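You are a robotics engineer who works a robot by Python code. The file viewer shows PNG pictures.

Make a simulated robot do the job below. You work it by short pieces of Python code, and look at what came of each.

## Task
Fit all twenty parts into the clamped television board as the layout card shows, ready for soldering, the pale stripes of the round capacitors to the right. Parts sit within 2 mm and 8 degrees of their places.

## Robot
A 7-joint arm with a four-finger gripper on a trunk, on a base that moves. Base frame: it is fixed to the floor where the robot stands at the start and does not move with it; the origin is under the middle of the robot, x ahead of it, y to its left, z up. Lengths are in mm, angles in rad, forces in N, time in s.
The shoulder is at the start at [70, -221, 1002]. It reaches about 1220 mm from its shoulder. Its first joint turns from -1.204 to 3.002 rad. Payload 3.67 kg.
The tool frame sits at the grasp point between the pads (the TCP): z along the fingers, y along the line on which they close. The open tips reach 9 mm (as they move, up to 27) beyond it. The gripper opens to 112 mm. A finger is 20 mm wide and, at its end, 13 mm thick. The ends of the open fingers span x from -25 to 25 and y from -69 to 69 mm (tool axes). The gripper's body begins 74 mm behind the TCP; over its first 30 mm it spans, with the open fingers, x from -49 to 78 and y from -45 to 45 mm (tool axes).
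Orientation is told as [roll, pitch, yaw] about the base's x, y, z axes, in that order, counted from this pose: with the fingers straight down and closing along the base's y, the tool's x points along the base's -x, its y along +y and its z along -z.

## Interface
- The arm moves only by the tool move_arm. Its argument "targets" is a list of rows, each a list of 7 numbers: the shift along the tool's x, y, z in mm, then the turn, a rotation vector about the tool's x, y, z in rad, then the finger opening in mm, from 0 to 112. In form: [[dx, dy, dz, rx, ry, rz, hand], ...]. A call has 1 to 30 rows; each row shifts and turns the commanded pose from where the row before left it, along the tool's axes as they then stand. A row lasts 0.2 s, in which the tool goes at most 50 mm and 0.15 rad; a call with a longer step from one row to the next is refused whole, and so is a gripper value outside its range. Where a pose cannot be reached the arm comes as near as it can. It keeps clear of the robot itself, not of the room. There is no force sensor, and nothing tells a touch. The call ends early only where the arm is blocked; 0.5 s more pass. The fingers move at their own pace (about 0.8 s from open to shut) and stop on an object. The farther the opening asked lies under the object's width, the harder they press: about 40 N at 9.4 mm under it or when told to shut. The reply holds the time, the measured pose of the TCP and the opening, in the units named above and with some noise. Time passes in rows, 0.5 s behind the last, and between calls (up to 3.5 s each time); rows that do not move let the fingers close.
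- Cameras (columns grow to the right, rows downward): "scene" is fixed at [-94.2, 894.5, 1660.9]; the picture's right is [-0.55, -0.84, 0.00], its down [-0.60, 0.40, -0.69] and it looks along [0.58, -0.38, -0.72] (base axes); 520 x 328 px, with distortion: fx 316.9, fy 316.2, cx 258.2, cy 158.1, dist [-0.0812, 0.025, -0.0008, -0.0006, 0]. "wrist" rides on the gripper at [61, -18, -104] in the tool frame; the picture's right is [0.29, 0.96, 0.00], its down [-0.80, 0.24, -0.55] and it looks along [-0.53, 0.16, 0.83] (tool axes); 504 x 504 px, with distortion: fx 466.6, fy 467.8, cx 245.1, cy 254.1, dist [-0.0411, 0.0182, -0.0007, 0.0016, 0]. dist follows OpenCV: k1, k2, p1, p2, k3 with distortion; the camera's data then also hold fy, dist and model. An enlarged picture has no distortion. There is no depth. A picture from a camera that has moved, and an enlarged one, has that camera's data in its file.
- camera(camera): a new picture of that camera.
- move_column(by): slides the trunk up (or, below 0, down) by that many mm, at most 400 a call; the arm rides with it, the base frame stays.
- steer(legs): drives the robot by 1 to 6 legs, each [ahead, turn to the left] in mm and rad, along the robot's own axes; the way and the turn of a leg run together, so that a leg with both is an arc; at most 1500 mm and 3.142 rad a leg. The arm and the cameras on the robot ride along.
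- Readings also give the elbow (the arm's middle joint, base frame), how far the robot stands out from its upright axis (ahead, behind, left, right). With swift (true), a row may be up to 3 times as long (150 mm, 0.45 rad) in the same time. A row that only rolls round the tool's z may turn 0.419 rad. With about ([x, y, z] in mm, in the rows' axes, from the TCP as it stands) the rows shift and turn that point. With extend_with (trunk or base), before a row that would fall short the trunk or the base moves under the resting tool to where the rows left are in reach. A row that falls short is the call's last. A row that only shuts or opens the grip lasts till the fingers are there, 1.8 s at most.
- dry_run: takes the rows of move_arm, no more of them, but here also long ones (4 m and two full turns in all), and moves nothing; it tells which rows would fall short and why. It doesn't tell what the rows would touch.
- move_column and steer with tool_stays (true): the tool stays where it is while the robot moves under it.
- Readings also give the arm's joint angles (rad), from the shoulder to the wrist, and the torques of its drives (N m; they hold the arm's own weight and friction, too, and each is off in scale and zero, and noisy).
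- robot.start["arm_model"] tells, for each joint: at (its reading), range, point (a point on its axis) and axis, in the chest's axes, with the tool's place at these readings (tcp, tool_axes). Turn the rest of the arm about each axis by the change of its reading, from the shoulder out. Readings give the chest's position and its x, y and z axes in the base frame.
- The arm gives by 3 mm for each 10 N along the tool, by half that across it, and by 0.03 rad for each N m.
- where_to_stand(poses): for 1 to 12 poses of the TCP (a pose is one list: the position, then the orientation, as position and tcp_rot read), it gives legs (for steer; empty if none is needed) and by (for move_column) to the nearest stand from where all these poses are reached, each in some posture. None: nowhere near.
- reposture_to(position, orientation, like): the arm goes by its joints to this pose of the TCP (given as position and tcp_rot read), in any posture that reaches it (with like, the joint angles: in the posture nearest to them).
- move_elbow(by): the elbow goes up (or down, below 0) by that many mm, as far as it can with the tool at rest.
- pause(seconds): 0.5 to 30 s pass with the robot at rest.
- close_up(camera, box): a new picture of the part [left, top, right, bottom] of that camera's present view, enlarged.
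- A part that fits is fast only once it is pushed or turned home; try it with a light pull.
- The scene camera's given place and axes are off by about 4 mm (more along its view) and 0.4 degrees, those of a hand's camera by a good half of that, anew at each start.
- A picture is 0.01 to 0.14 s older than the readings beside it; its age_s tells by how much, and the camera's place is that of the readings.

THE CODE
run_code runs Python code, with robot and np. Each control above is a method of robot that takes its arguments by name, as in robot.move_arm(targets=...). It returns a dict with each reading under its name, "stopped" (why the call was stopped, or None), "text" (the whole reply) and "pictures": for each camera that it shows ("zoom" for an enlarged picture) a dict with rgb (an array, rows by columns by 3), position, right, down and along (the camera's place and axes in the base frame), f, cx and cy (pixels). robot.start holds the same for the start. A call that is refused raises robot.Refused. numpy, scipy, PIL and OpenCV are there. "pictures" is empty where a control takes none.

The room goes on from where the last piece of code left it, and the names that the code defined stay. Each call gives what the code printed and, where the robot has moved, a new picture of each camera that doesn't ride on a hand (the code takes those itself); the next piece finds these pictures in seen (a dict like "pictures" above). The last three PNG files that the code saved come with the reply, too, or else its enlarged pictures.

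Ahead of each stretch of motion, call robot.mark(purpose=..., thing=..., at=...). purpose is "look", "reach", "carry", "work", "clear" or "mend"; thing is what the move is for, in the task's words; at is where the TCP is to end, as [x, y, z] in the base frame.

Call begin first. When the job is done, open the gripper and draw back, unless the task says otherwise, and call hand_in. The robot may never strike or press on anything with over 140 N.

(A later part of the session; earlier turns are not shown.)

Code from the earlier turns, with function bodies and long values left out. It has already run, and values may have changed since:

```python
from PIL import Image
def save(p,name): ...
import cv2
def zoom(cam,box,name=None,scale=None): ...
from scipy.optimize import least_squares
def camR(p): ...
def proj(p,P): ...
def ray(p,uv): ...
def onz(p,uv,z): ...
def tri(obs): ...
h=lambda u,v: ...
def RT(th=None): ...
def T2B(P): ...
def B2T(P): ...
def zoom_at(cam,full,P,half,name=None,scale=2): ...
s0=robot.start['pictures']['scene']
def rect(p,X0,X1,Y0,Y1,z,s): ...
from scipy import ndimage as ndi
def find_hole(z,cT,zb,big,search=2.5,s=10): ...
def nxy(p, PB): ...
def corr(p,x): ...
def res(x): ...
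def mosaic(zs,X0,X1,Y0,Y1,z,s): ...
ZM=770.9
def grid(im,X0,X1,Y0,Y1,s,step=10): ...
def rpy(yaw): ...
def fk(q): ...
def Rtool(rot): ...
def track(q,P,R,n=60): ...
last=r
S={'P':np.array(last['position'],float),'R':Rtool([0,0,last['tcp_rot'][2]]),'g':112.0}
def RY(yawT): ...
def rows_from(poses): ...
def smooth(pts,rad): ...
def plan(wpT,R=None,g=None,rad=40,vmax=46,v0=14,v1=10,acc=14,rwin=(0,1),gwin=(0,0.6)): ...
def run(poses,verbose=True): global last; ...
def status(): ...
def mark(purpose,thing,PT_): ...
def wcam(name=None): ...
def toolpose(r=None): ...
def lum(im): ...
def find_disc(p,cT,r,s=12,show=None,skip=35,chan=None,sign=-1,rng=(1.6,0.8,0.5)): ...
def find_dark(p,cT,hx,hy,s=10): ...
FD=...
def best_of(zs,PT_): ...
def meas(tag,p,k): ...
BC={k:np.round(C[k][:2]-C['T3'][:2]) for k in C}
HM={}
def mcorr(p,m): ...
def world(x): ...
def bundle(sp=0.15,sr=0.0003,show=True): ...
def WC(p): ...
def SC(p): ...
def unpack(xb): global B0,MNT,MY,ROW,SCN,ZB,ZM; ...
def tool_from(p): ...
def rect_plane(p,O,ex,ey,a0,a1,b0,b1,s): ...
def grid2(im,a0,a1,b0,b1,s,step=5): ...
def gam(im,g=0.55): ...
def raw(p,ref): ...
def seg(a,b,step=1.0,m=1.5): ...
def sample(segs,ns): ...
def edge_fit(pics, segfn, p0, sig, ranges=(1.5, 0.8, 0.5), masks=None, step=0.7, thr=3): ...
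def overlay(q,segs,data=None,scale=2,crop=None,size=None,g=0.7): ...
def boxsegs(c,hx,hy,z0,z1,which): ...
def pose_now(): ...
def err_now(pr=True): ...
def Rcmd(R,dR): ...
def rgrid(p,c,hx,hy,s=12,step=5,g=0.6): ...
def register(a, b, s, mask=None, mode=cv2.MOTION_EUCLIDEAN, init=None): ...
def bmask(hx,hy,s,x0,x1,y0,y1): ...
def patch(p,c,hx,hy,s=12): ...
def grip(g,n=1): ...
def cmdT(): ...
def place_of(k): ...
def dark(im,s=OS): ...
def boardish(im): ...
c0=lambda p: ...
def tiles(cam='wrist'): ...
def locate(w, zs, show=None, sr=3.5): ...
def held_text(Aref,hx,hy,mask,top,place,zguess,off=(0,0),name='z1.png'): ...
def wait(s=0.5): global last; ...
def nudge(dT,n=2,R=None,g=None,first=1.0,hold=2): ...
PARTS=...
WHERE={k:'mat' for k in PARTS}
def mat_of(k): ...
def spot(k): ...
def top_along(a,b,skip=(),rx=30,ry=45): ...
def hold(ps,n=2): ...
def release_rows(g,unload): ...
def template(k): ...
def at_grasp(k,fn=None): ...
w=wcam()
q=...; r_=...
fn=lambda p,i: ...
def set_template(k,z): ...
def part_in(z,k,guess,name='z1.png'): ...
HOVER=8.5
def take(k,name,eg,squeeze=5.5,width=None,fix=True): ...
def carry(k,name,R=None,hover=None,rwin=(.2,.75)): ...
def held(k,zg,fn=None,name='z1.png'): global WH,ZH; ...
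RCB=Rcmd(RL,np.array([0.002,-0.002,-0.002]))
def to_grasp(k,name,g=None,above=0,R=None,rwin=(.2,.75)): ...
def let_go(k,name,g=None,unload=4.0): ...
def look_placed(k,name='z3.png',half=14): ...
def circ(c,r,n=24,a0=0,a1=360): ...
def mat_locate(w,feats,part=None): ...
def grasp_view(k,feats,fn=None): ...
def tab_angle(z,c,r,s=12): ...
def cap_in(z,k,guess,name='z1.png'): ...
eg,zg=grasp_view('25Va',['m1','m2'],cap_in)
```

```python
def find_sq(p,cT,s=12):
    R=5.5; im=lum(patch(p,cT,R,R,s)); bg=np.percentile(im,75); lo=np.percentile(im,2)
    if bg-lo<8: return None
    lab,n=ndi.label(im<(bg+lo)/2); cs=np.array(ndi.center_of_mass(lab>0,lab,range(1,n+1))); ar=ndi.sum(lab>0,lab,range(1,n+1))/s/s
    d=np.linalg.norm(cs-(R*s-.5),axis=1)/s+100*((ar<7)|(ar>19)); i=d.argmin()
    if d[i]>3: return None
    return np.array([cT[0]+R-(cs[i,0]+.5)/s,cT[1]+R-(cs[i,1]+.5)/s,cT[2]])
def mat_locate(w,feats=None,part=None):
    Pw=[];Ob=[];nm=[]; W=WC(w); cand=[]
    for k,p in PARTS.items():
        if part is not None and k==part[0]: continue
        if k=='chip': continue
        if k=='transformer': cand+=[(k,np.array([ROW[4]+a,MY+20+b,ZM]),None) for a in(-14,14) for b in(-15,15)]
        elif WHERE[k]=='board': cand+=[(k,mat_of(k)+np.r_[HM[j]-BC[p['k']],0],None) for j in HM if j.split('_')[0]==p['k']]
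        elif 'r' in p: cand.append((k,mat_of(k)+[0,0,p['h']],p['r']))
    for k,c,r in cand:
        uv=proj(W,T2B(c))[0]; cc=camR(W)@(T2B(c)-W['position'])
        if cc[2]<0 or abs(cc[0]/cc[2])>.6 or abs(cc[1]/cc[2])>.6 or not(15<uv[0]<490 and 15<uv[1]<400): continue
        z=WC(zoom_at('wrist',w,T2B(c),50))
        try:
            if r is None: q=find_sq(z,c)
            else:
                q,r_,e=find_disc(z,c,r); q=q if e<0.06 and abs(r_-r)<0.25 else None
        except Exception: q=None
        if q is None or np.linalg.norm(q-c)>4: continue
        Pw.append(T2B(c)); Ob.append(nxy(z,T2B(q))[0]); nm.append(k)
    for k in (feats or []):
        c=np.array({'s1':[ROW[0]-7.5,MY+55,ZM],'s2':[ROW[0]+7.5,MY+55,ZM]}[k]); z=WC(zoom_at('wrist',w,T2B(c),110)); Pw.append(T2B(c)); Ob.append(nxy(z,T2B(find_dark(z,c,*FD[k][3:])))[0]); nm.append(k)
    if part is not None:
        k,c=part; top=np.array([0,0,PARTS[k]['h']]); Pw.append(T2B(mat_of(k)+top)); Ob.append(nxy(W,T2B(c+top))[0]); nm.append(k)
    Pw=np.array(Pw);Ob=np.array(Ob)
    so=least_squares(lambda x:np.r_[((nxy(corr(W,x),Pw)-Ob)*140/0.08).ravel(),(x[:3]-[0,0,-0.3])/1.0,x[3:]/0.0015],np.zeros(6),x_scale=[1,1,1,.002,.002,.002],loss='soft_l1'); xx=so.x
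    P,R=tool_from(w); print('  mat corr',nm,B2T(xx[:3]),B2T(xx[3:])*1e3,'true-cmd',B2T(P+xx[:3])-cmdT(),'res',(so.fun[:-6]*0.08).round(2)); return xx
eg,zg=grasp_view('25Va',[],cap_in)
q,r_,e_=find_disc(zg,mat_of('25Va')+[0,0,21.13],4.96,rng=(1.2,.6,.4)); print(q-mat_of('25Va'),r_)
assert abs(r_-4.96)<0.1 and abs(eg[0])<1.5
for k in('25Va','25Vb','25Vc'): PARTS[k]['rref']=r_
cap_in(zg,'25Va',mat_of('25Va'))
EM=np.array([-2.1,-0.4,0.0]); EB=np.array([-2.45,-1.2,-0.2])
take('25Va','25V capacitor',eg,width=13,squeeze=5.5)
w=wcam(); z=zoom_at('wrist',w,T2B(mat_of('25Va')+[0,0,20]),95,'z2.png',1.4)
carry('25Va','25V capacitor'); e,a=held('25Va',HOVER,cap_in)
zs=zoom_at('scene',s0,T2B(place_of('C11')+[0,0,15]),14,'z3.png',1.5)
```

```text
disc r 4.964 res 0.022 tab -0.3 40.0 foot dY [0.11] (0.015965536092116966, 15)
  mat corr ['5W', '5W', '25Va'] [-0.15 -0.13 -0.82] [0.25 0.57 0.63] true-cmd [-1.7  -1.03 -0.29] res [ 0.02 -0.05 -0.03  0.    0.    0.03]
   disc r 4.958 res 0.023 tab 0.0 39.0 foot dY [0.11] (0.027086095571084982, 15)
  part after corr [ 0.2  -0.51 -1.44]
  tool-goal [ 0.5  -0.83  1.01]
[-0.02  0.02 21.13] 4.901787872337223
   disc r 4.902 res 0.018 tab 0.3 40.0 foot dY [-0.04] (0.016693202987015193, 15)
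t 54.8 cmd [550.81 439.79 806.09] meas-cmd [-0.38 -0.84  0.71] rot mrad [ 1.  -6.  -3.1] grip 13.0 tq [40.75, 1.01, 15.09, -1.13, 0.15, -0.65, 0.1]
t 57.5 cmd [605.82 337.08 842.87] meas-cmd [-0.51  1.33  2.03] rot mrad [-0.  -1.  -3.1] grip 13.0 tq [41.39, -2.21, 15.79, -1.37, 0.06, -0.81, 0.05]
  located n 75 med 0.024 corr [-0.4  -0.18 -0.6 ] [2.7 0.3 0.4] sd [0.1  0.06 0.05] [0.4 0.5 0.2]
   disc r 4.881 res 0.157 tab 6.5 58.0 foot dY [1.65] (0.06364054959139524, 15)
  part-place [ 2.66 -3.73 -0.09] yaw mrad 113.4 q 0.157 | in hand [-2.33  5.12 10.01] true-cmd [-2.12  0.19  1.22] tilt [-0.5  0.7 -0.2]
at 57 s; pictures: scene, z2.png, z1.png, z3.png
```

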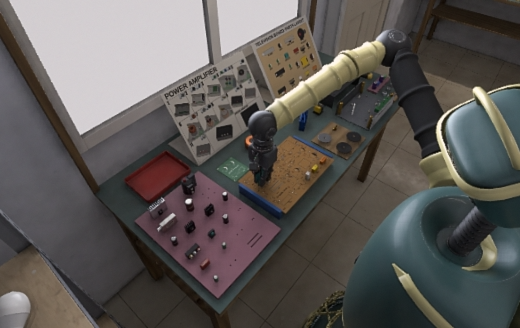

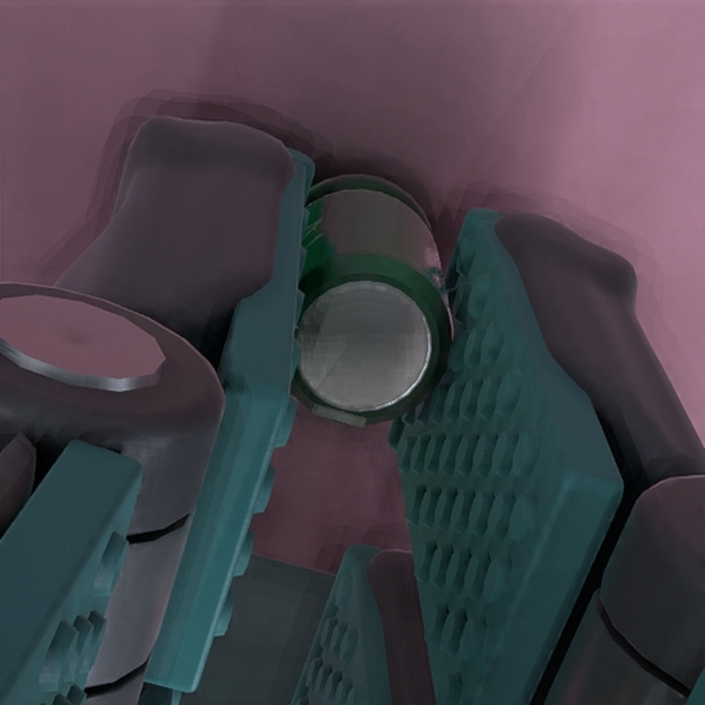

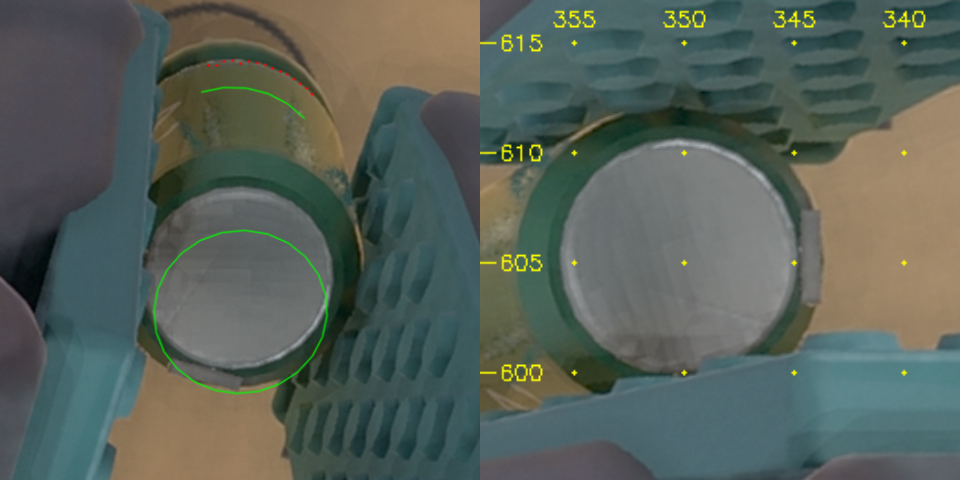

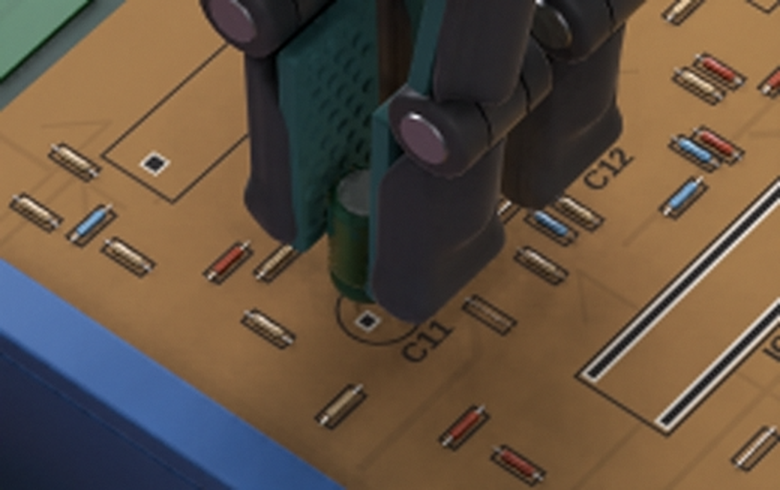

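```python
def find_disc2(p,cT,r,s=12,srch=3.5,a0=30,a1=330):
    R=r+srch+2; im=patch(p,cT,R,R,s); g=cv2.GaussianBlur(np.log(im.min(2).astype(np.float32)+10),(0,0),1.0); n=g.shape[0]
    A=np.radians(np.arange(a0,a1+1,4)); D=np.c_[-np.sin(A),np.cos(A)]   # angle from the right, towards the back
    gb=cv2.GaussianBlur(g,(0,0),2.0); o=np.arange(-srch*s,srch*s+1,2); I,J=np.meshgrid(o,o,indexing='ij'); Cc=np.c_[I.ravel(),J.ravel()]+n/2-.5
    f=lambda rr:ndi.map_coordinates(gb,(Cc[:,None,:]+D[None]*rr).transpose(2,0,1),order=1)
    sc=np.clip(f((r-.3)*s)-f((r+.3)*s),-.25,.25).mean(1); c=Cc[sc.argmax()]; rr=r*s
    for w in (0.5,0.35):
        t=np.arange(-w*s,w*s+.1,.25); xy=c[:,None,None]+D.T[:,:,None]*(rr+t); pr=ndi.map_coordinates(g,xy,order=1); gr=-ndi.gaussian_filter1d(pr,2,axis=1,order=1,mode='nearest')
        j=gr.argmax(1); E=c+D*(rr+t[j])[:,None]; out=(c+D*(rr+0.5*s)).round().astype(int); col=im[out[:,0],out[:,1]].astype(float)
        teal=(col[:,2]>1.25*col[:,0])&(col[:,2]>0.88*col[:,1])&(col[:,1]>1.25*col[:,0])
        ok=(gr.max(1)>0.3*np.median(gr.max(1)))&(j>1)&(j<len(t)-2)&~teal
        so=least_squares(lambda q:np.linalg.norm(E[ok]-q[:2],axis=1)-q[2],np.r_[c,rr],loss='cauchy',f_scale=0.05*s); c,rr=so.x[:2],so.x[2]
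    return np.array([cT[0]+R-(c[0]+.5)/s,cT[1]+R-(c[1]+.5)/s,cT[2]]),rr/s,float(np.median(abs(so.fun))/s),int(ok.sum())
def tab_angle(z,c,r,s=12):
    R=r+5; im=cv2.GaussianBlur(patch(z,c,R,R,s),(0,0),1).astype(np.float32); g=np.log(im.min(2)+10); n=g.shape[0]; A=np.radians(np.arange(-42,42.1,.5)); k=r/4.9
    rr=np.arange(r+0.45,r+0.45+0.55*k,0.1)*s
    pr=ndi.map_coordinates(g,[n/2-.5-np.sin(A)[:,None]*rr,n/2-.5+np.cos(A)[:,None]*rr],order=1).mean(1); gr=ndi.gaussian_filter1d(pr,2,order=1)
    best=max(((gr[i]-gr[j],i,j) for i in range(len(A)) for j in range(i+50,min(i+92,len(A)))))
    return (A[best[1]]+A[best[2]])/2,np.degrees(A[best[2]]-A[best[1]])
def cap_in(z,k,guess,name='z1.png'):
    p=PARTS[k]; top=p['h']; c=np.array(guess,float)+[0,0,top]; cam=B2T(z['position']); r0=p.get('rref',p['r'])
    for it in range(2):
        q,r_,e,n=find_disc2(z,c,r0); c=cam+(q-cam)*r0/r_
    if 'dist' in p and p.get('use_dist',True):
        zr=c[2]; c=cam+(c-cam)*p['dist']/(cam[2]-c[2]); print('   height by size minus by grasp',round(zr-c[2],2))
    a,wd=tab_angle(z,c,r0); b=c-[0,0,top]; Rb=p['w']/2
    fn=lambda x,i:circ(b+[0,x[0],0],Rb,5,60,125)
    x,d,ee=edge_fit([z],fn,[0],[1.5],ranges=(0.8,.5)); print('   disc r',round(r_,3),'res',round(e,3),n,'tab',np.degrees(a).round(1),wd.round(),'foot dY',x.round(2),ee)
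    if name: Image.fromarray(np.hstack([overlay(z,circ(c,r0)+fn([0],0),d[0],2,90,480),cv2.resize(rgrid(z,c,r0+6,r0+6),(480,480))])).save(name)
    return b,a,e
def set_capref(k,z):
    c=mat_of(k)+[0,0,PARTS[k]['h']]; q,r_,e,n=find_disc2(z,c,PARTS[k]['r']); PARTS[k]['rref']=r_; PARTS[k]['dist']=z['position'][2]-c[2]; print('  ref',q-c,r_,e,n)
set_capref('25Va',zg); cap_in(zg,'25Va',mat_of('25Va'))
e,a=held('25Va',HOVER+1.2,cap_in)
```

```text
ref [-0.03 -0.    0.  ] 4.942486051738623 0.015123266329504226 76
   height by size minus by grasp -0.05
   disc r 4.941 res 0.014 76 tab 0.3 42.0 foot dY [-0.01] (0.027658754796011865, 15)
  located n 75 med 0.024 corr [-0.4  -0.18 -0.6 ] [2.7 0.3 0.4] sd [0.1  0.06 0.05] [0.4 0.5 0.2]
   height by size minus by grasp 0.15
   disc r 4.942 res 0.019 60 tab 0.5 40.0 foot dY [-0.32] (0.017512398247192286, 15)
  part-place [0.38 1.85 9.84] yaw mrad 8.7 q 0.019 | in hand [-0.05 -0.46  0.08] true-cmd [-2.12  0.19  1.22] tilt [-0.5  0.7 -0.2]
at 57 s; pictures: z1.png
```

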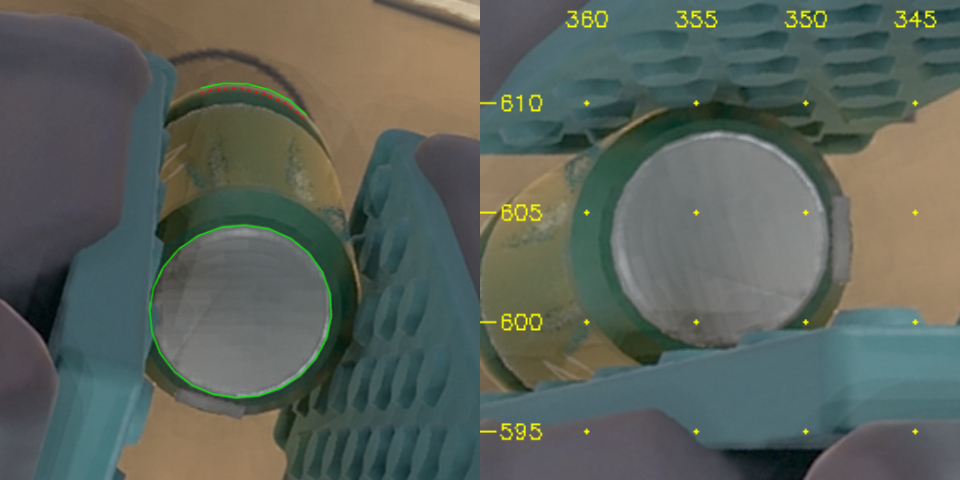

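```python
nudge([-0.25,-1.15,6.6-e[2]],3,hold=3); e,a=held('25Va',6.6,cap_in)
```

```text
t 58.7 cmd [605.57 335.93 839.64] meas-cmd [-1.98 -1.5   0.96] rot mrad [-0.  -1.  -3.1] grip 13.0 tq [41.44, -3.11, 15.65, -0.96, 0.16, -0.72, 0.09]
  located n 68 med 0.024 corr [-1.08 -0.05  0.24] [ 2.6 -0.7  0. ] sd [0.1  0.07 0.05] [0.4 0.6 0.2]
   height by size minus by grasp 0.17
   disc r 4.942 res 0.015 60 tab 0.3 40.0 foot dY [-0.25] (0.06619653664653959, 15)
  part-place [ 0.11 -1.04  5.98] yaw mrad 4.4 q 0.015 | in hand [-0.14 -0.44  0.02] true-cmd [-2.22 -1.52  0.54] tilt [-0.1  0.8 -0.4]
at 59 s; pictures: scene, z1.png
```

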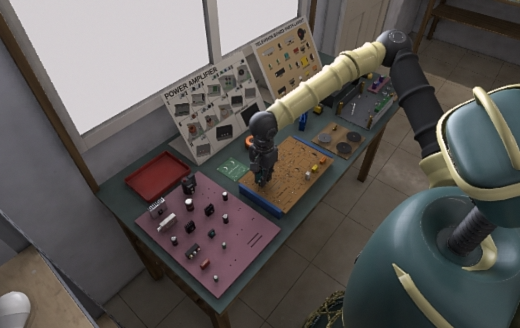

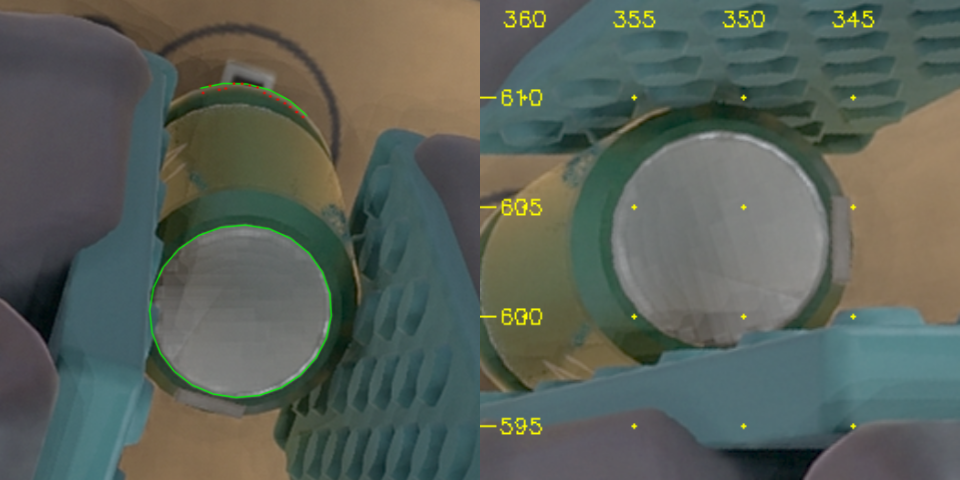

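```python
nudge([-0.05,1.1,0],2,hold=2); e,a=held('25Va',6.0,cap_in)
```

```text
t 59.6 cmd [605.52 337.03 839.64] meas-cmd [-2.03 -2.25  0.86] rot mrad [-0.  -2.  -3.1] grip 13.0 tq [41.0, -2.67, 15.48, -0.25, 0.61, -0.66, 0.04]
  located n 69 med 0.025 corr [-1.06 -0.03  0.27] [ 2.6 -0.8 -0. ] sd [0.1  0.07 0.05] [0.4 0.6 0.2]
   height by size minus by grasp 0.25
   disc r 4.945 res 0.014 60 tab 0.0 40.0 foot dY [-0.31] (0.05313231431469069, 15)
  part-place [ 0.05 -0.71  5.81] yaw mrad 0.0 q 0.014 | in hand [-0.19 -0.41  0.09] true-cmd [-2.29 -2.27  0.44] tilt [-0.7 -1.1 -1. ]
at 60 s; pictures: scene, z1.png
```

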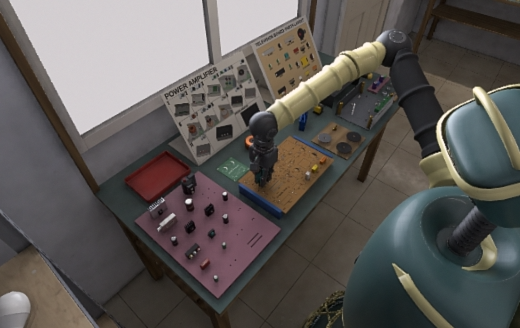

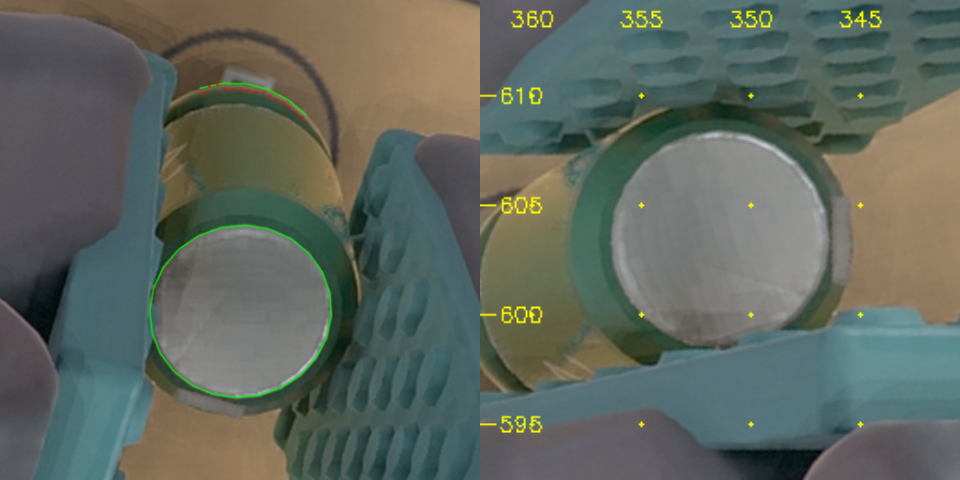

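```python
nudge([0,0.6,0.2],1,hold=2); e,a=held('25Va',6.0,cap_in)
if np.abs(e[:2]).max()<0.45:
    nudge([0,0,-3.5],3,hold=1); e,a=held('25Va',3.5,cap_in)
```

```text
t 60.3 cmd [605.52 337.63 839.84] meas-cmd [-1.   -1.49  1.06] rot mrad [-0.  -2.  -3.1] grip 13.0 tq [41.12, -3.18, 15.26, 0.24, 0.62, -0.69, 0.01]
  located n 68 med 0.023 corr [-0.34 -0.49  0.56] [3.3 0.2 1.6] sd [0.1  0.06 0.05] [0.4 0.6 0.2]
   height by size minus by grasp 0.2
   disc r 4.941 res 0.013 60 tab -0.3 40.0 foot dY [-0.26] (0.024096101875448524, 15)
  part-place [ 0.03 -0.33  5.7 ] yaw mrad -4.4 q 0.013 | in hand [-0.21 -0.52  0.17] true-cmd [-2.32 -2.6   0.21] tilt [-0.9 -1.5 -1.3]
t 61.2 cmd [605.52 337.63 836.34] meas-cmd [-1.43 -0.84  3.06] rot mrad [-2.  -2.  -3.1] grip 13.0 tq [39.06, -5.04, 15.2, -0.58, 0.29, -1.72, 0.06]
  located n 67 med 0.028 corr [ 0.62 -1.02  1.07] [ 3.2 -1.1 -1.4] sd [0.1  0.07 0.05] [0.4 0.6 0.2]
   height by size minus by grasp 0.19
   disc r 4.944 res 0.015 60 tab -0.5 41.0 foot dY [-0.09] (0.05904445783867415, 15)
  part-place [0.07 0.61 4.31] yaw mrad -8.7 q 0.015 | in hand [-0.15 -0.44  0.16] true-cmd [-2.23 -1.57  2.31] tilt [-1.2 -1.3 -1.1]
at 61 s; pictures: scene, z1.png
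```

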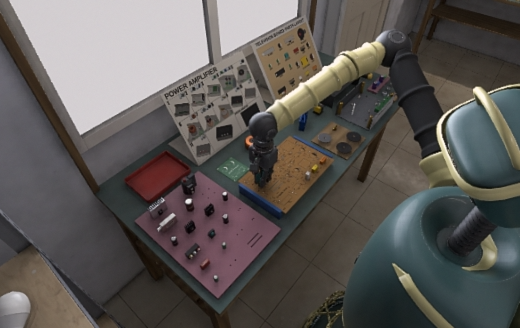

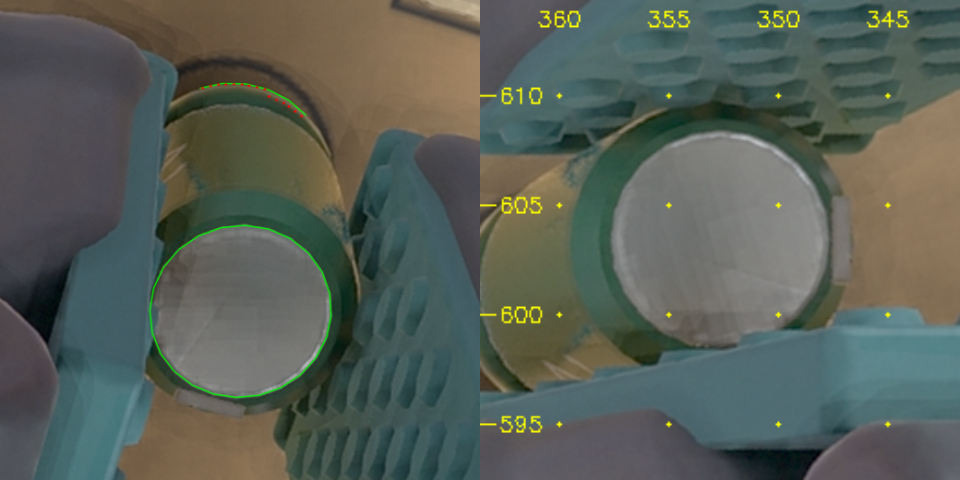

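```python
nudge([0,-0.5,-2.5],3,first=.33,hold=1); e,a=held('25Va',2.5,cap_in)
if e[2]<3.3:
    nudge([0,0,-3.8],3,hold=1); e,a=held('25Va',0.3,cap_in)
```

```text
t 62.1 cmd [605.52 337.13 833.84] meas-cmd [-2.5  -0.44  3.56] rot mrad [ 2.  -1.  -3.1] grip 13.0 tq [37.88, -3.38, 13.96, -0.83, 0.28, -1.09, 0.05]
  located n 59 med 0.023 corr [-0.34  0.55  0.13] [ 3.5 -1.6  0.9] sd [0.1  0.06 0.05] [0.4 0.6 0.2]
   height by size minus by grasp 0.53
   disc r 4.942 res 0.016 60 tab 0.7 40.0 foot dY [-0.21] (0.027405217343304245, 15)
  part-place [0.11 0.61 2.17] yaw mrad 13.1 q 0.016 | in hand [-0.28 -0.7  -0.  ] true-cmd [-2.32 -1.33  2.51] tilt [1.  0.4 0.1]
t 63.0 cmd [605.52 337.13 830.04] meas-cmd [-1.75 -0.03  3.56] rot mrad [ 2.  -2.  -2.1] grip 13.0 tq [37.26, -4.47, 12.94, 0.8, 0.77, -1.07, -0.01]
  located n 60 med 0.02 corr [-0.9  -0.96 -1.22] [ 2.4 -1.   1.4] sd [0.1  0.06 0.05] [0.4 0.6 0.2]
   height by size minus by grasp 0.57
   disc r 4.944 res 0.005 60 tab 0.0 41.0 foot dY [-0.18] (0.02432170969059686, 15)
  part-place [ 0.01  0.38 -0.59] yaw mrad 0.0 q 0.005 | in hand [-0.32 -0.59 -0.06] true-cmd [-2.46 -1.46  3.49] tilt [ 2.  -2.6 -1.2]
at 63 s; pictures: scene, z1.png
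```

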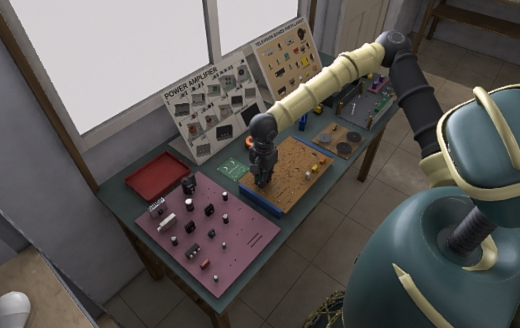

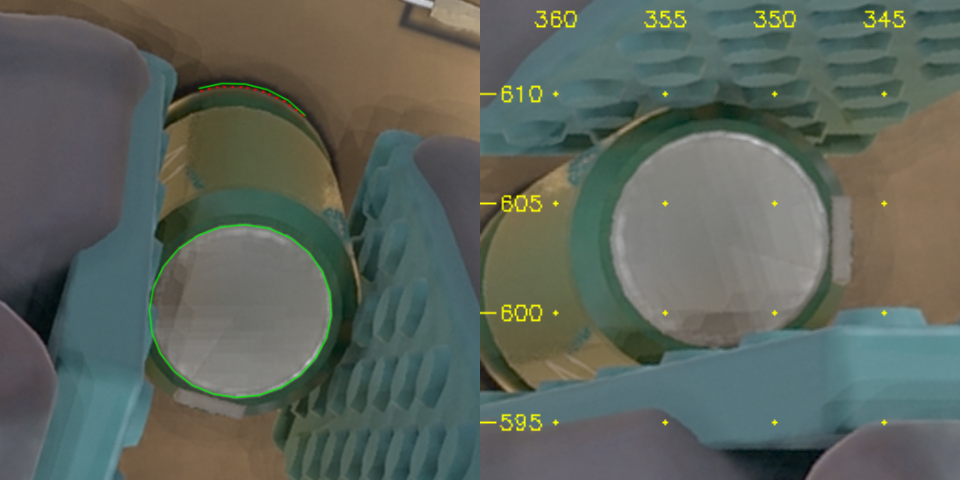

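```python
EB=np.array([-2.35,-1.3,0.2]); HOVER=7.5
def carry(k,name,R=None,hover=None,rwin=(.2,.75),side=(0,1)):
    p=PARTS[k]; hover=HOVER if hover is None else hover; D=place_of(p['k'])+p['off']+[-0.2,-0.3,hover]-EB; c=cmdT(); sd=np.r_[side,0.]
    z=top_along(c,D,skip=(k,),rx=p['w']/2+22,ry=45)+6+14+p['off'][2]; R=RCB if R is None else R
    mark('carry',name,place_of(p['k'])+p['off']); A=D+7*sd+[0,0,8]
    z=max(z,A[2]+8)
    ps=plan([[c[0],c[1],z],[A[0],A[1],z]+3*sd,A],R,rad=[16,12],v0=7,v1=8,acc=12,rwin=rwin)
    ps+=[(T2B(D+3.5*sd+[0,0,2.5]),R,S['g']),(T2B(D),R,S['g'])]
    run(hold(ps,3))
def press(k,e,fn=None,over=4.2):
    mark('work',NAME,place_of(PARTS[k]['k'])+PARTS[k]['off'])
    P0=S['P'].copy(); tot=e[2]+over
    run(hold([(P0+[0,0,-tot*f],S['R'],S['g']) for f in (.2,.36,.52,.68,.84,1)],1)); return held(k,0,fn)
def cap_grasp(k):
    eg,zg=grasp_view(k,[],cap_in); set_capref(k,zg); cap_in(zg,k,mat_of(k)); return eg
let_go('25Va','25V capacitor'); NAME='25V capacitor'; PARTS['25Vb']['rref']=4.942; PARTS['25Vc']['rref']=4.942
G=to_grasp('25Vb',NAME); eg=cap_grasp('25Vb'); wcam('w.png'); look_placed('25Va')
```

```text
t 67.1 cmd [550.71 574.99 804.79] meas-cmd [-2.14  0.58  0.61] rot mrad [ 1.  -4.  -3.1] grip 20.6 tq [42.55, 6.27, 15.78, -1.74, 0.23, -0.64, 0.08]
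   disc r 4.941 res 0.014 76 tab 0.0 41.0 foot dY [-0.02] (0.030332142960648803, 15)
  mat corr ['fuse', '275V', '275V', '25Vb'] [ 0.12  0.02 -0.33] [1.78 0.86 0.76] true-cmd [-2.6  -0.5  -0.19] res [-0.07  0.01  0.02 -0.07  0.01 -0.02  0.03  0.06]
   disc r 4.94 res 0.015 76 tab 0.0 41.0 foot dY [0.02] (0.02062100932520883, 15)
  part after corr [-0.04  0.03 -0.04]
  tool-goal [-0.5  -0.1  -0.19]
  ref [-0.04  0.04  0.  ] 4.941554223944621 0.015853267678732703 76
   height by size minus by grasp -0.03
   disc r 4.94 res 0.016 76 tab 0.0 41.0 foot dY [0.02] (0.018015253592800283, 15)
at 67 s; pictures: scene, z1.png, w.png, z3.png
```

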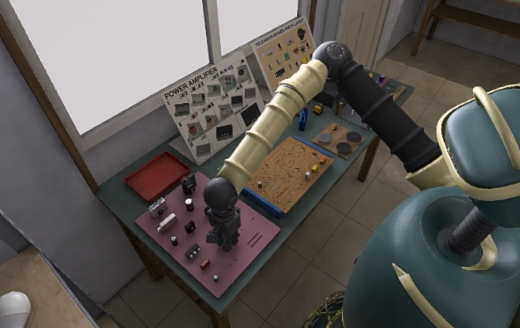

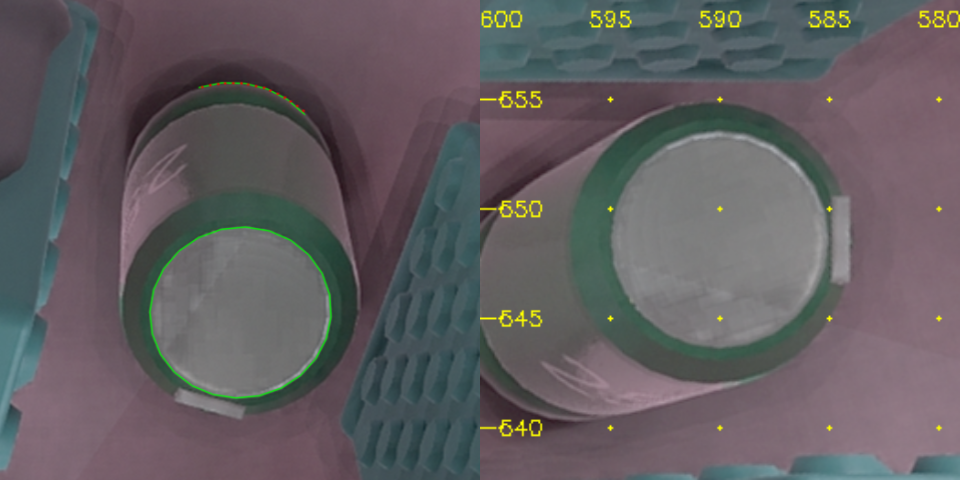

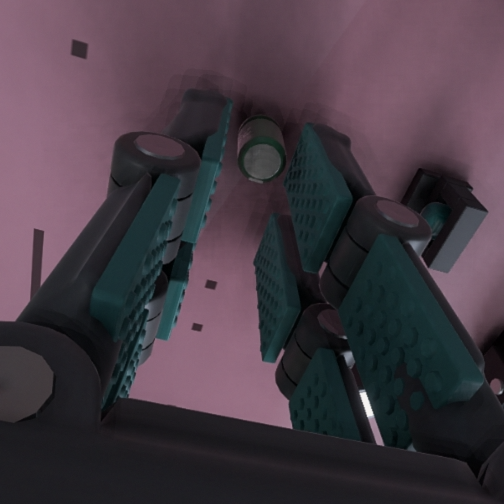

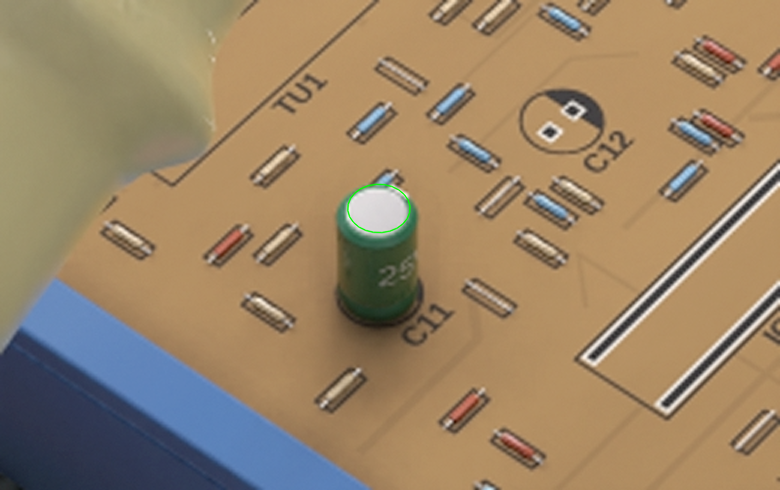

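```python
def fit(k,eg,fn=None,width=None,squeeze=5.5,tol=0.45,auto=True):
    take(k,NAME,eg,width=width,squeeze=squeeze); carry(k,NAME); e,a=held(k,HOVER,fn)
    if auto and np.abs(e[:2]).max()<tol and abs(a)<0.06 and 5.5<e[2]<9.5: e,a=press(k,e,fn); print('PRESSED')
    return e,a
e,a=fit('25Vb',eg,cap_in,13)
```

```text
t 68.2 cmd [550.71 574.99 804.79] meas-cmd [-1.75  0.15  0.71] rot mrad [ 1.  -4.  -3.1] grip 13.2 tq [42.09, 5.43, 15.22, -2.04, 0.14, -0.78, 0.06]
t 72.0 cmd [605.52 290.61 840.28] meas-cmd [-1.76 -2.17  1.52] rot mrad [ 3.  -6.  -3.1] grip 13.2 tq [40.14, -4.23, 15.74, -1.49, 0.23, -0.62, 0.0]
  located n 90 med 0.024 corr [-1.15 -0.43 -0.19] [ 0.7 -0.9  0.2] sd [0.07 0.06 0.04] [0.4 0.4 0.2]
   height by size minus by grasp 0.17
   disc r 4.937 res 0.011 57 tab 0.0 41.0 foot dY [-0.12] (0.0817066963084901, 15)
  part-place [-1.18 -0.53  7.56] yaw mrad 0.0 q 0.011 | in hand [-0.18  0.07 -0.09] true-cmd [-3.5  -1.46  0.17] tilt [ 2.9 -4.8 -0.1]
at 72 s; pictures: scene, z1.png
```

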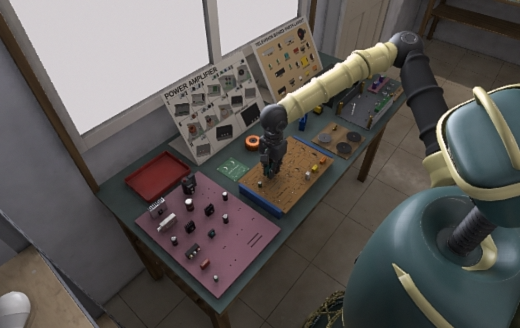

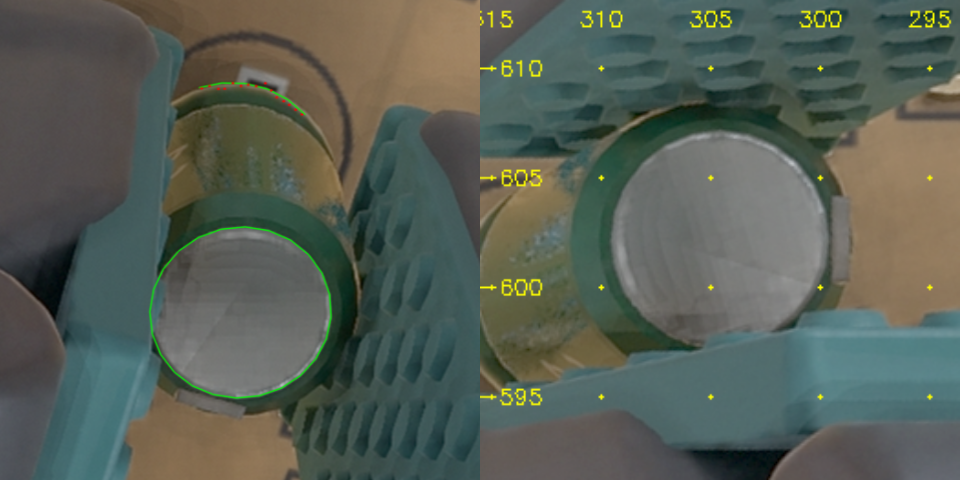

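```python
nudge([0.45,0.4,6.2-e[2]],1,hold=3); e,a=held('25Vb',6.2,cap_in)
if np.abs(e[:2]).max()<0.45: e,a=press('25Vb',e,cap_in); print('PRESSED')
```

```text
t 72.8 cmd [605.97 291.01 838.92] meas-cmd [-0.96 -0.86  1.28] rot mrad [ 3.  -6.  -3.1] grip 13.2 tq [39.35, -3.74, 15.66, -1.47, 0.33, -0.49, 0.07]
  located n 84 med 0.026 corr [-1.28 -0.52 -0.03] [ 1.  -0.9  0.7] sd [0.09 0.06 0.05] [0.4 0.5 0.2]
   height by size minus by grasp 0.49
   disc r 4.937 res 0.011 57 tab 0.0 42.0 foot dY [-0.21] (0.07871128358415401, 15)
  part-place [-0.27 -0.07  5.92] yaw mrad 0.0 q 0.011 | in hand [-0.15  0.04 -0.1 ] true-cmd [-3.02 -1.42 -0.12] tilt [ 3.5 -4.8 -0.2]
t 74.3 cmd [605.97 291.01 828.8 ] meas-cmd [-2.5  -0.08  5.  ] rot mrad [ 3.  -3.  -2.1] grip 13.2 tq [34.88, -7.57, 12.54, 0.28, 0.43, -1.9, 0.11]
  located n 76 med 0.026 corr [-0.04 -0.45 -0.24] [ 3.3 -1.9  0.2] sd [0.09 0.06 0.05] [0.5 0.6 0.2]
   height by size minus by grasp 0.0
   disc r 4.937 res 0.012 57 tab -0.3 42.0 foot dY [0.03] (0.05644254555401049, 15)
  part-place [-0.11  0.14 -0.49] yaw mrad -4.4 q 0.012 | in hand [-0.16 -0.25 -0.08] true-cmd [-2.87 -1.51  3.61] tilt [3.7 0.1 0.1]
PRESSED
at 74 s; pictures: scene, z1.png
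```

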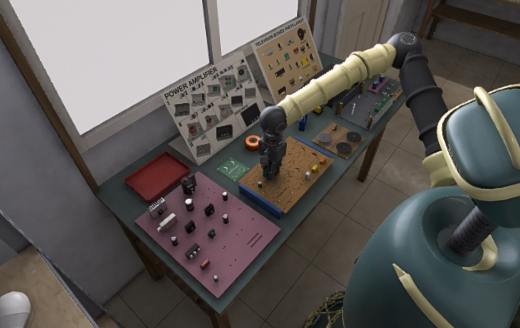

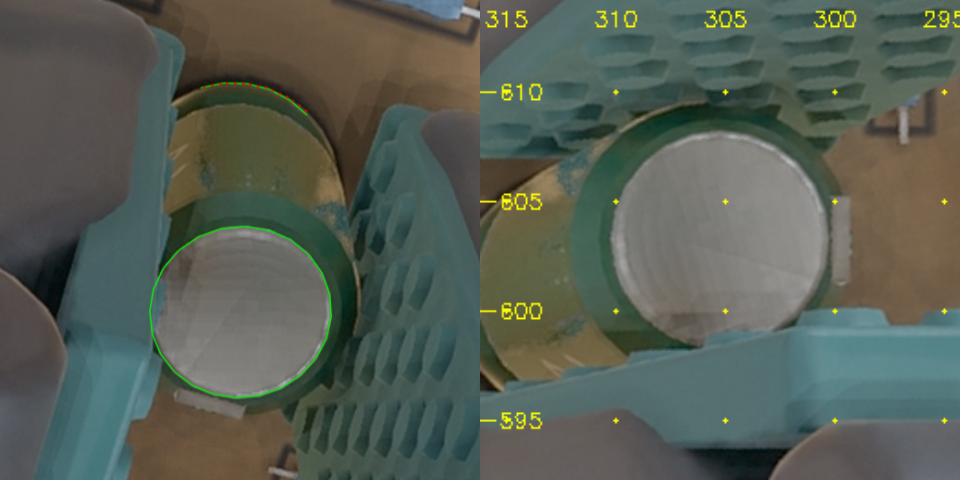

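```python
EB=np.array([-2.85,-1.55,0.1]); EM=np.array([-2.2,-0.4,-0.1])
let_go('25Vb',NAME); G=to_grasp('25Vc',NAME); eg=cap_grasp('25Vc'); wcam('w.png'); look_placed('25Vb')
```

```text
t 78.7 cmd [495.58 664.99 804.89] meas-cmd [ 0.26  0.25 -0.19] rot mrad [ 1.  -2.  -2.1] grip 20.7 tq [40.28, 9.69, 15.36, -2.27, 0.18, -0.73, 0.1]
   disc r 4.942 res 0.012 76 tab 0.0 41.0 foot dY [-0.03] (0.021778855430161972, 15)
  mat corr ['fuse', 'fuse', '25Vc'] [-0.3  -0.14 -1.49] [0.3  0.   0.36] true-cmd [-1.22 -0.05 -0.93] res [-0.01  0.02  0.03 -0.03 -0.01  0.  ]
   disc r 4.942 res 0.012 76 tab 0.3 40.0 foot dY [-0.02] (0.02178418776968861, 15)
  part after corr [ 0.08 -0.19 -0.49]
  tool-goal [ 0.98  0.35 -0.83]
  ref [0.01 0.   0.  ] 4.9212148573261505 0.014676338472333997 76
   height by size minus by grasp 0.01
   disc r 4.922 res 0.017 76 tab -0.3 40.0 foot dY [-0.08] (0.025647642745448115, 15)
at 79 s; pictures: scene, z1.png, w.png, z3.png
```

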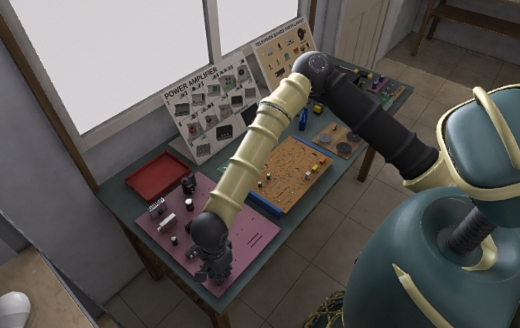

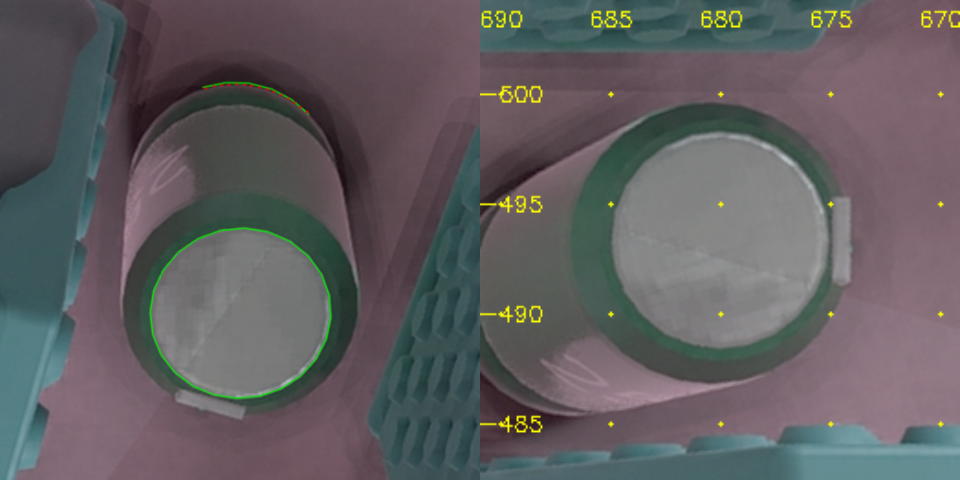

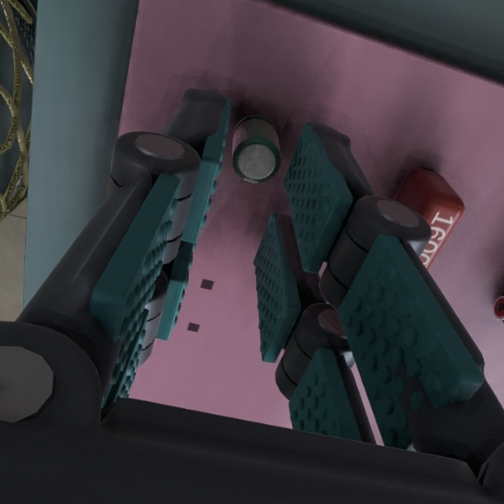

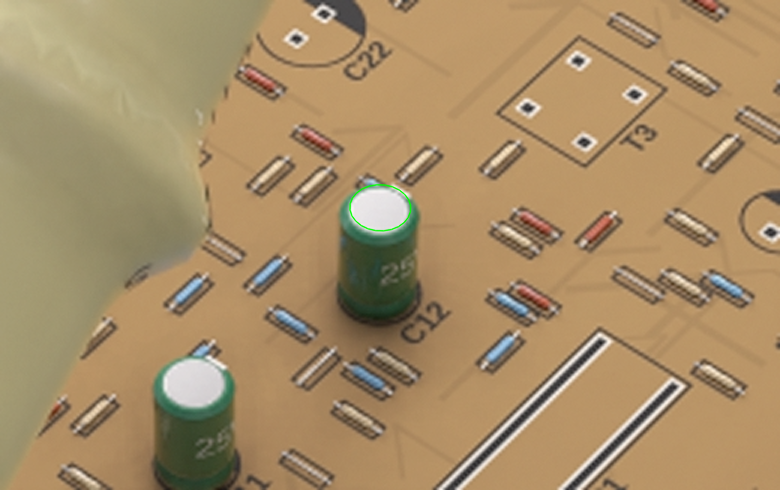

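```python
PARTS['25Vc']['rref']=4.942; PARTS['25Vc']['dist']+=0.45; eg=eg+[-0.07,0.17,0.45]
e,a=fit('25Vc',eg,cap_in,13)
```

```text
t 79.9 cmd [494.86 664.99 804.89] meas-cmd [-0.46 -0.05  0.01] rot mrad [ 1.  -2.  -2.1] grip 13.1 tq [39.39, 9.56, 15.52, -2.41, 0.13, -0.72, 0.04]
t 83.8 cmd [564.02 236.47 840.19] meas-cmd [-3.73  2.17  0.51] rot mrad [ 3.  -4.  -2.1] grip 13.1 tq [36.6, -7.65, 15.23, -0.84, 0.26, -0.81, 0.1]
  located n 95 med 0.026 corr [-1.1  -0.32 -0.08] [ 2.4 -1.3  2.1] sd [0.07 0.05 0.04] [0.3 0.4 0.1]
   height by size minus by grasp 0.29
   disc r 4.947 res 0.014 57 tab 0.0 42.0 foot dY [-0.29] (0.03178410882845934, 15)
  part-place [-0.96  1.85  7.29] yaw mrad 0.0 q 0.014 | in hand [-0.3  -0.15  0.03] true-cmd [-3.91  0.45 -0.08] tilt [ 1.3 -2.1 -0.4]
at 84 s; pictures: scene, z1.png
```

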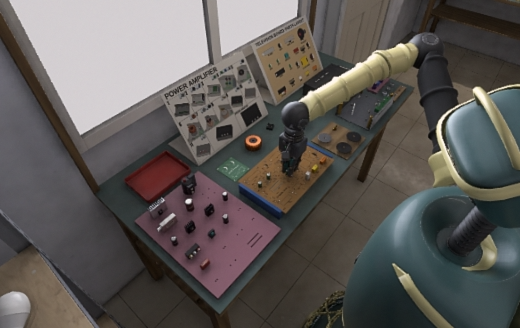

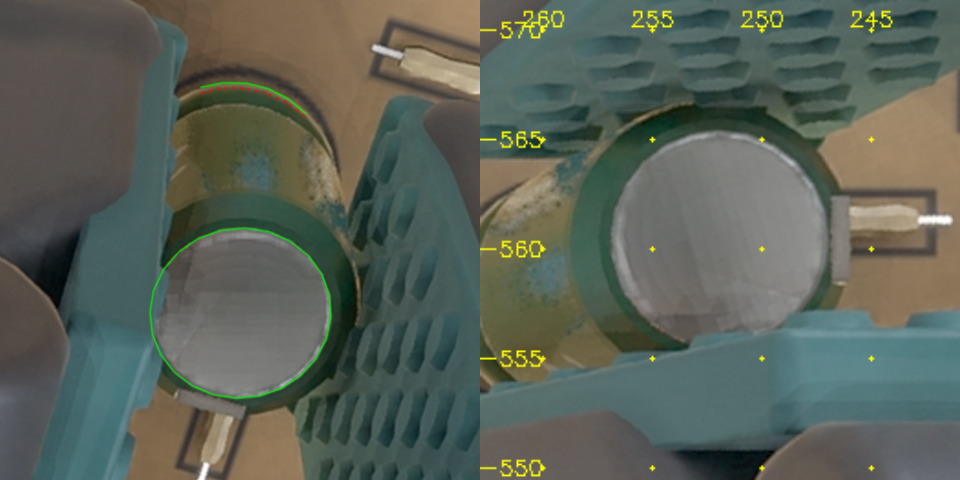

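```python
print(last['joint angles']); wait(1.0); print(last['joint angles']); e,a=held('25Vc',7.3,cap_in)
```

```text
[2.098, 0.805, 1.1, 2.217, 1.819, 1.302, -0.379]
t 84.8 cmd [564.02 236.47 840.19] meas-cmd [-3.7   2.27  0.61] rot mrad [ 3.  -4.  -2.1] grip 13.1 tq [36.38, -7.09, 15.07, -1.19, 0.15, -0.65, 0.12]
[2.098, 0.805, 1.1, 2.217, 1.819, 1.302, -0.379]
  located n 95 med 0.027 corr [-1.08 -0.42 -0.  ] [ 2.4 -1.3  2.1] sd [0.07 0.05 0.04] [0.3 0.4 0.1]
   height by size minus by grasp 0.27
   disc r 4.943 res 0.012 57 tab 0.0 41.0 foot dY [-0.28] (0.048886603027967164, 15)
  part-place [-0.88  1.96  7.37] yaw mrad 0.0 q 0.012 | in hand [-0.31 -0.16  0.02] true-cmd [-3.84  0.55 -0.01] tilt [ 1.4 -2.1 -0.4]
at 85 s; pictures: scene, z1.png
```

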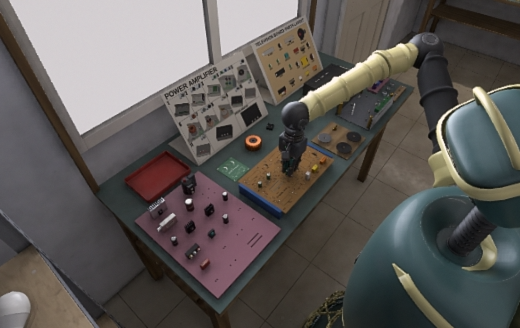

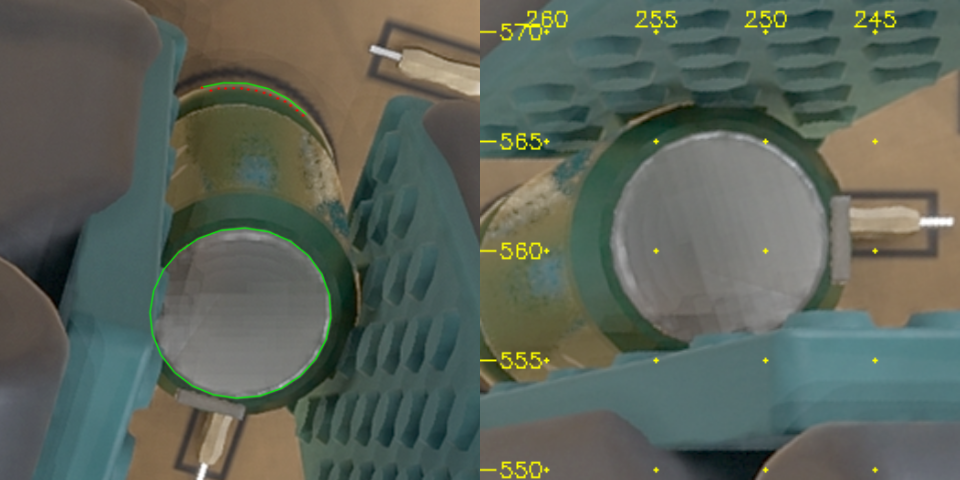

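```python
nudge([0.05,-0.2,6.2-e[2]],1,hold=3); print(last['joint angles']); e,a=held('25Vc',6.2,cap_in)
if np.abs(e[:2]).max()<0.45: e,a=press('25Vc',e,cap_in); print('PRESSED')
```

```text
t 85.7 cmd [564.07 236.27 839.02] meas-cmd [-2.51  1.05  0.48] rot mrad [ 3.  -6.  -2.1] grip 13.1 tq [35.75, -7.39, 14.5, -0.31, 0.57, -0.49, 0.01]
[2.098, 0.806, 1.1, 2.217, 1.815, 1.3, -0.379]
  located n 96 med 0.027 corr [-0.6  -0.91 -0.43] [ 1.8 -1.5  0.1] sd [0.07 0.05 0.04] [0.3 0.4 0.1]
   height by size minus by grasp 0.54
   disc r 4.943 res 0.013 57 tab 0.0 42.0 foot dY [-0.16] (0.08138721483077858, 15)
  part-place [-0.33  1.21  6.54] yaw mrad 0.0 q 0.013 | in hand [-0.15 -0.06 -0.02] true-cmd [-3.18  0.1   0.28] tilt [ 2.  -3.8 -1.3]
at 86 s; pictures: scene, z1.png
```

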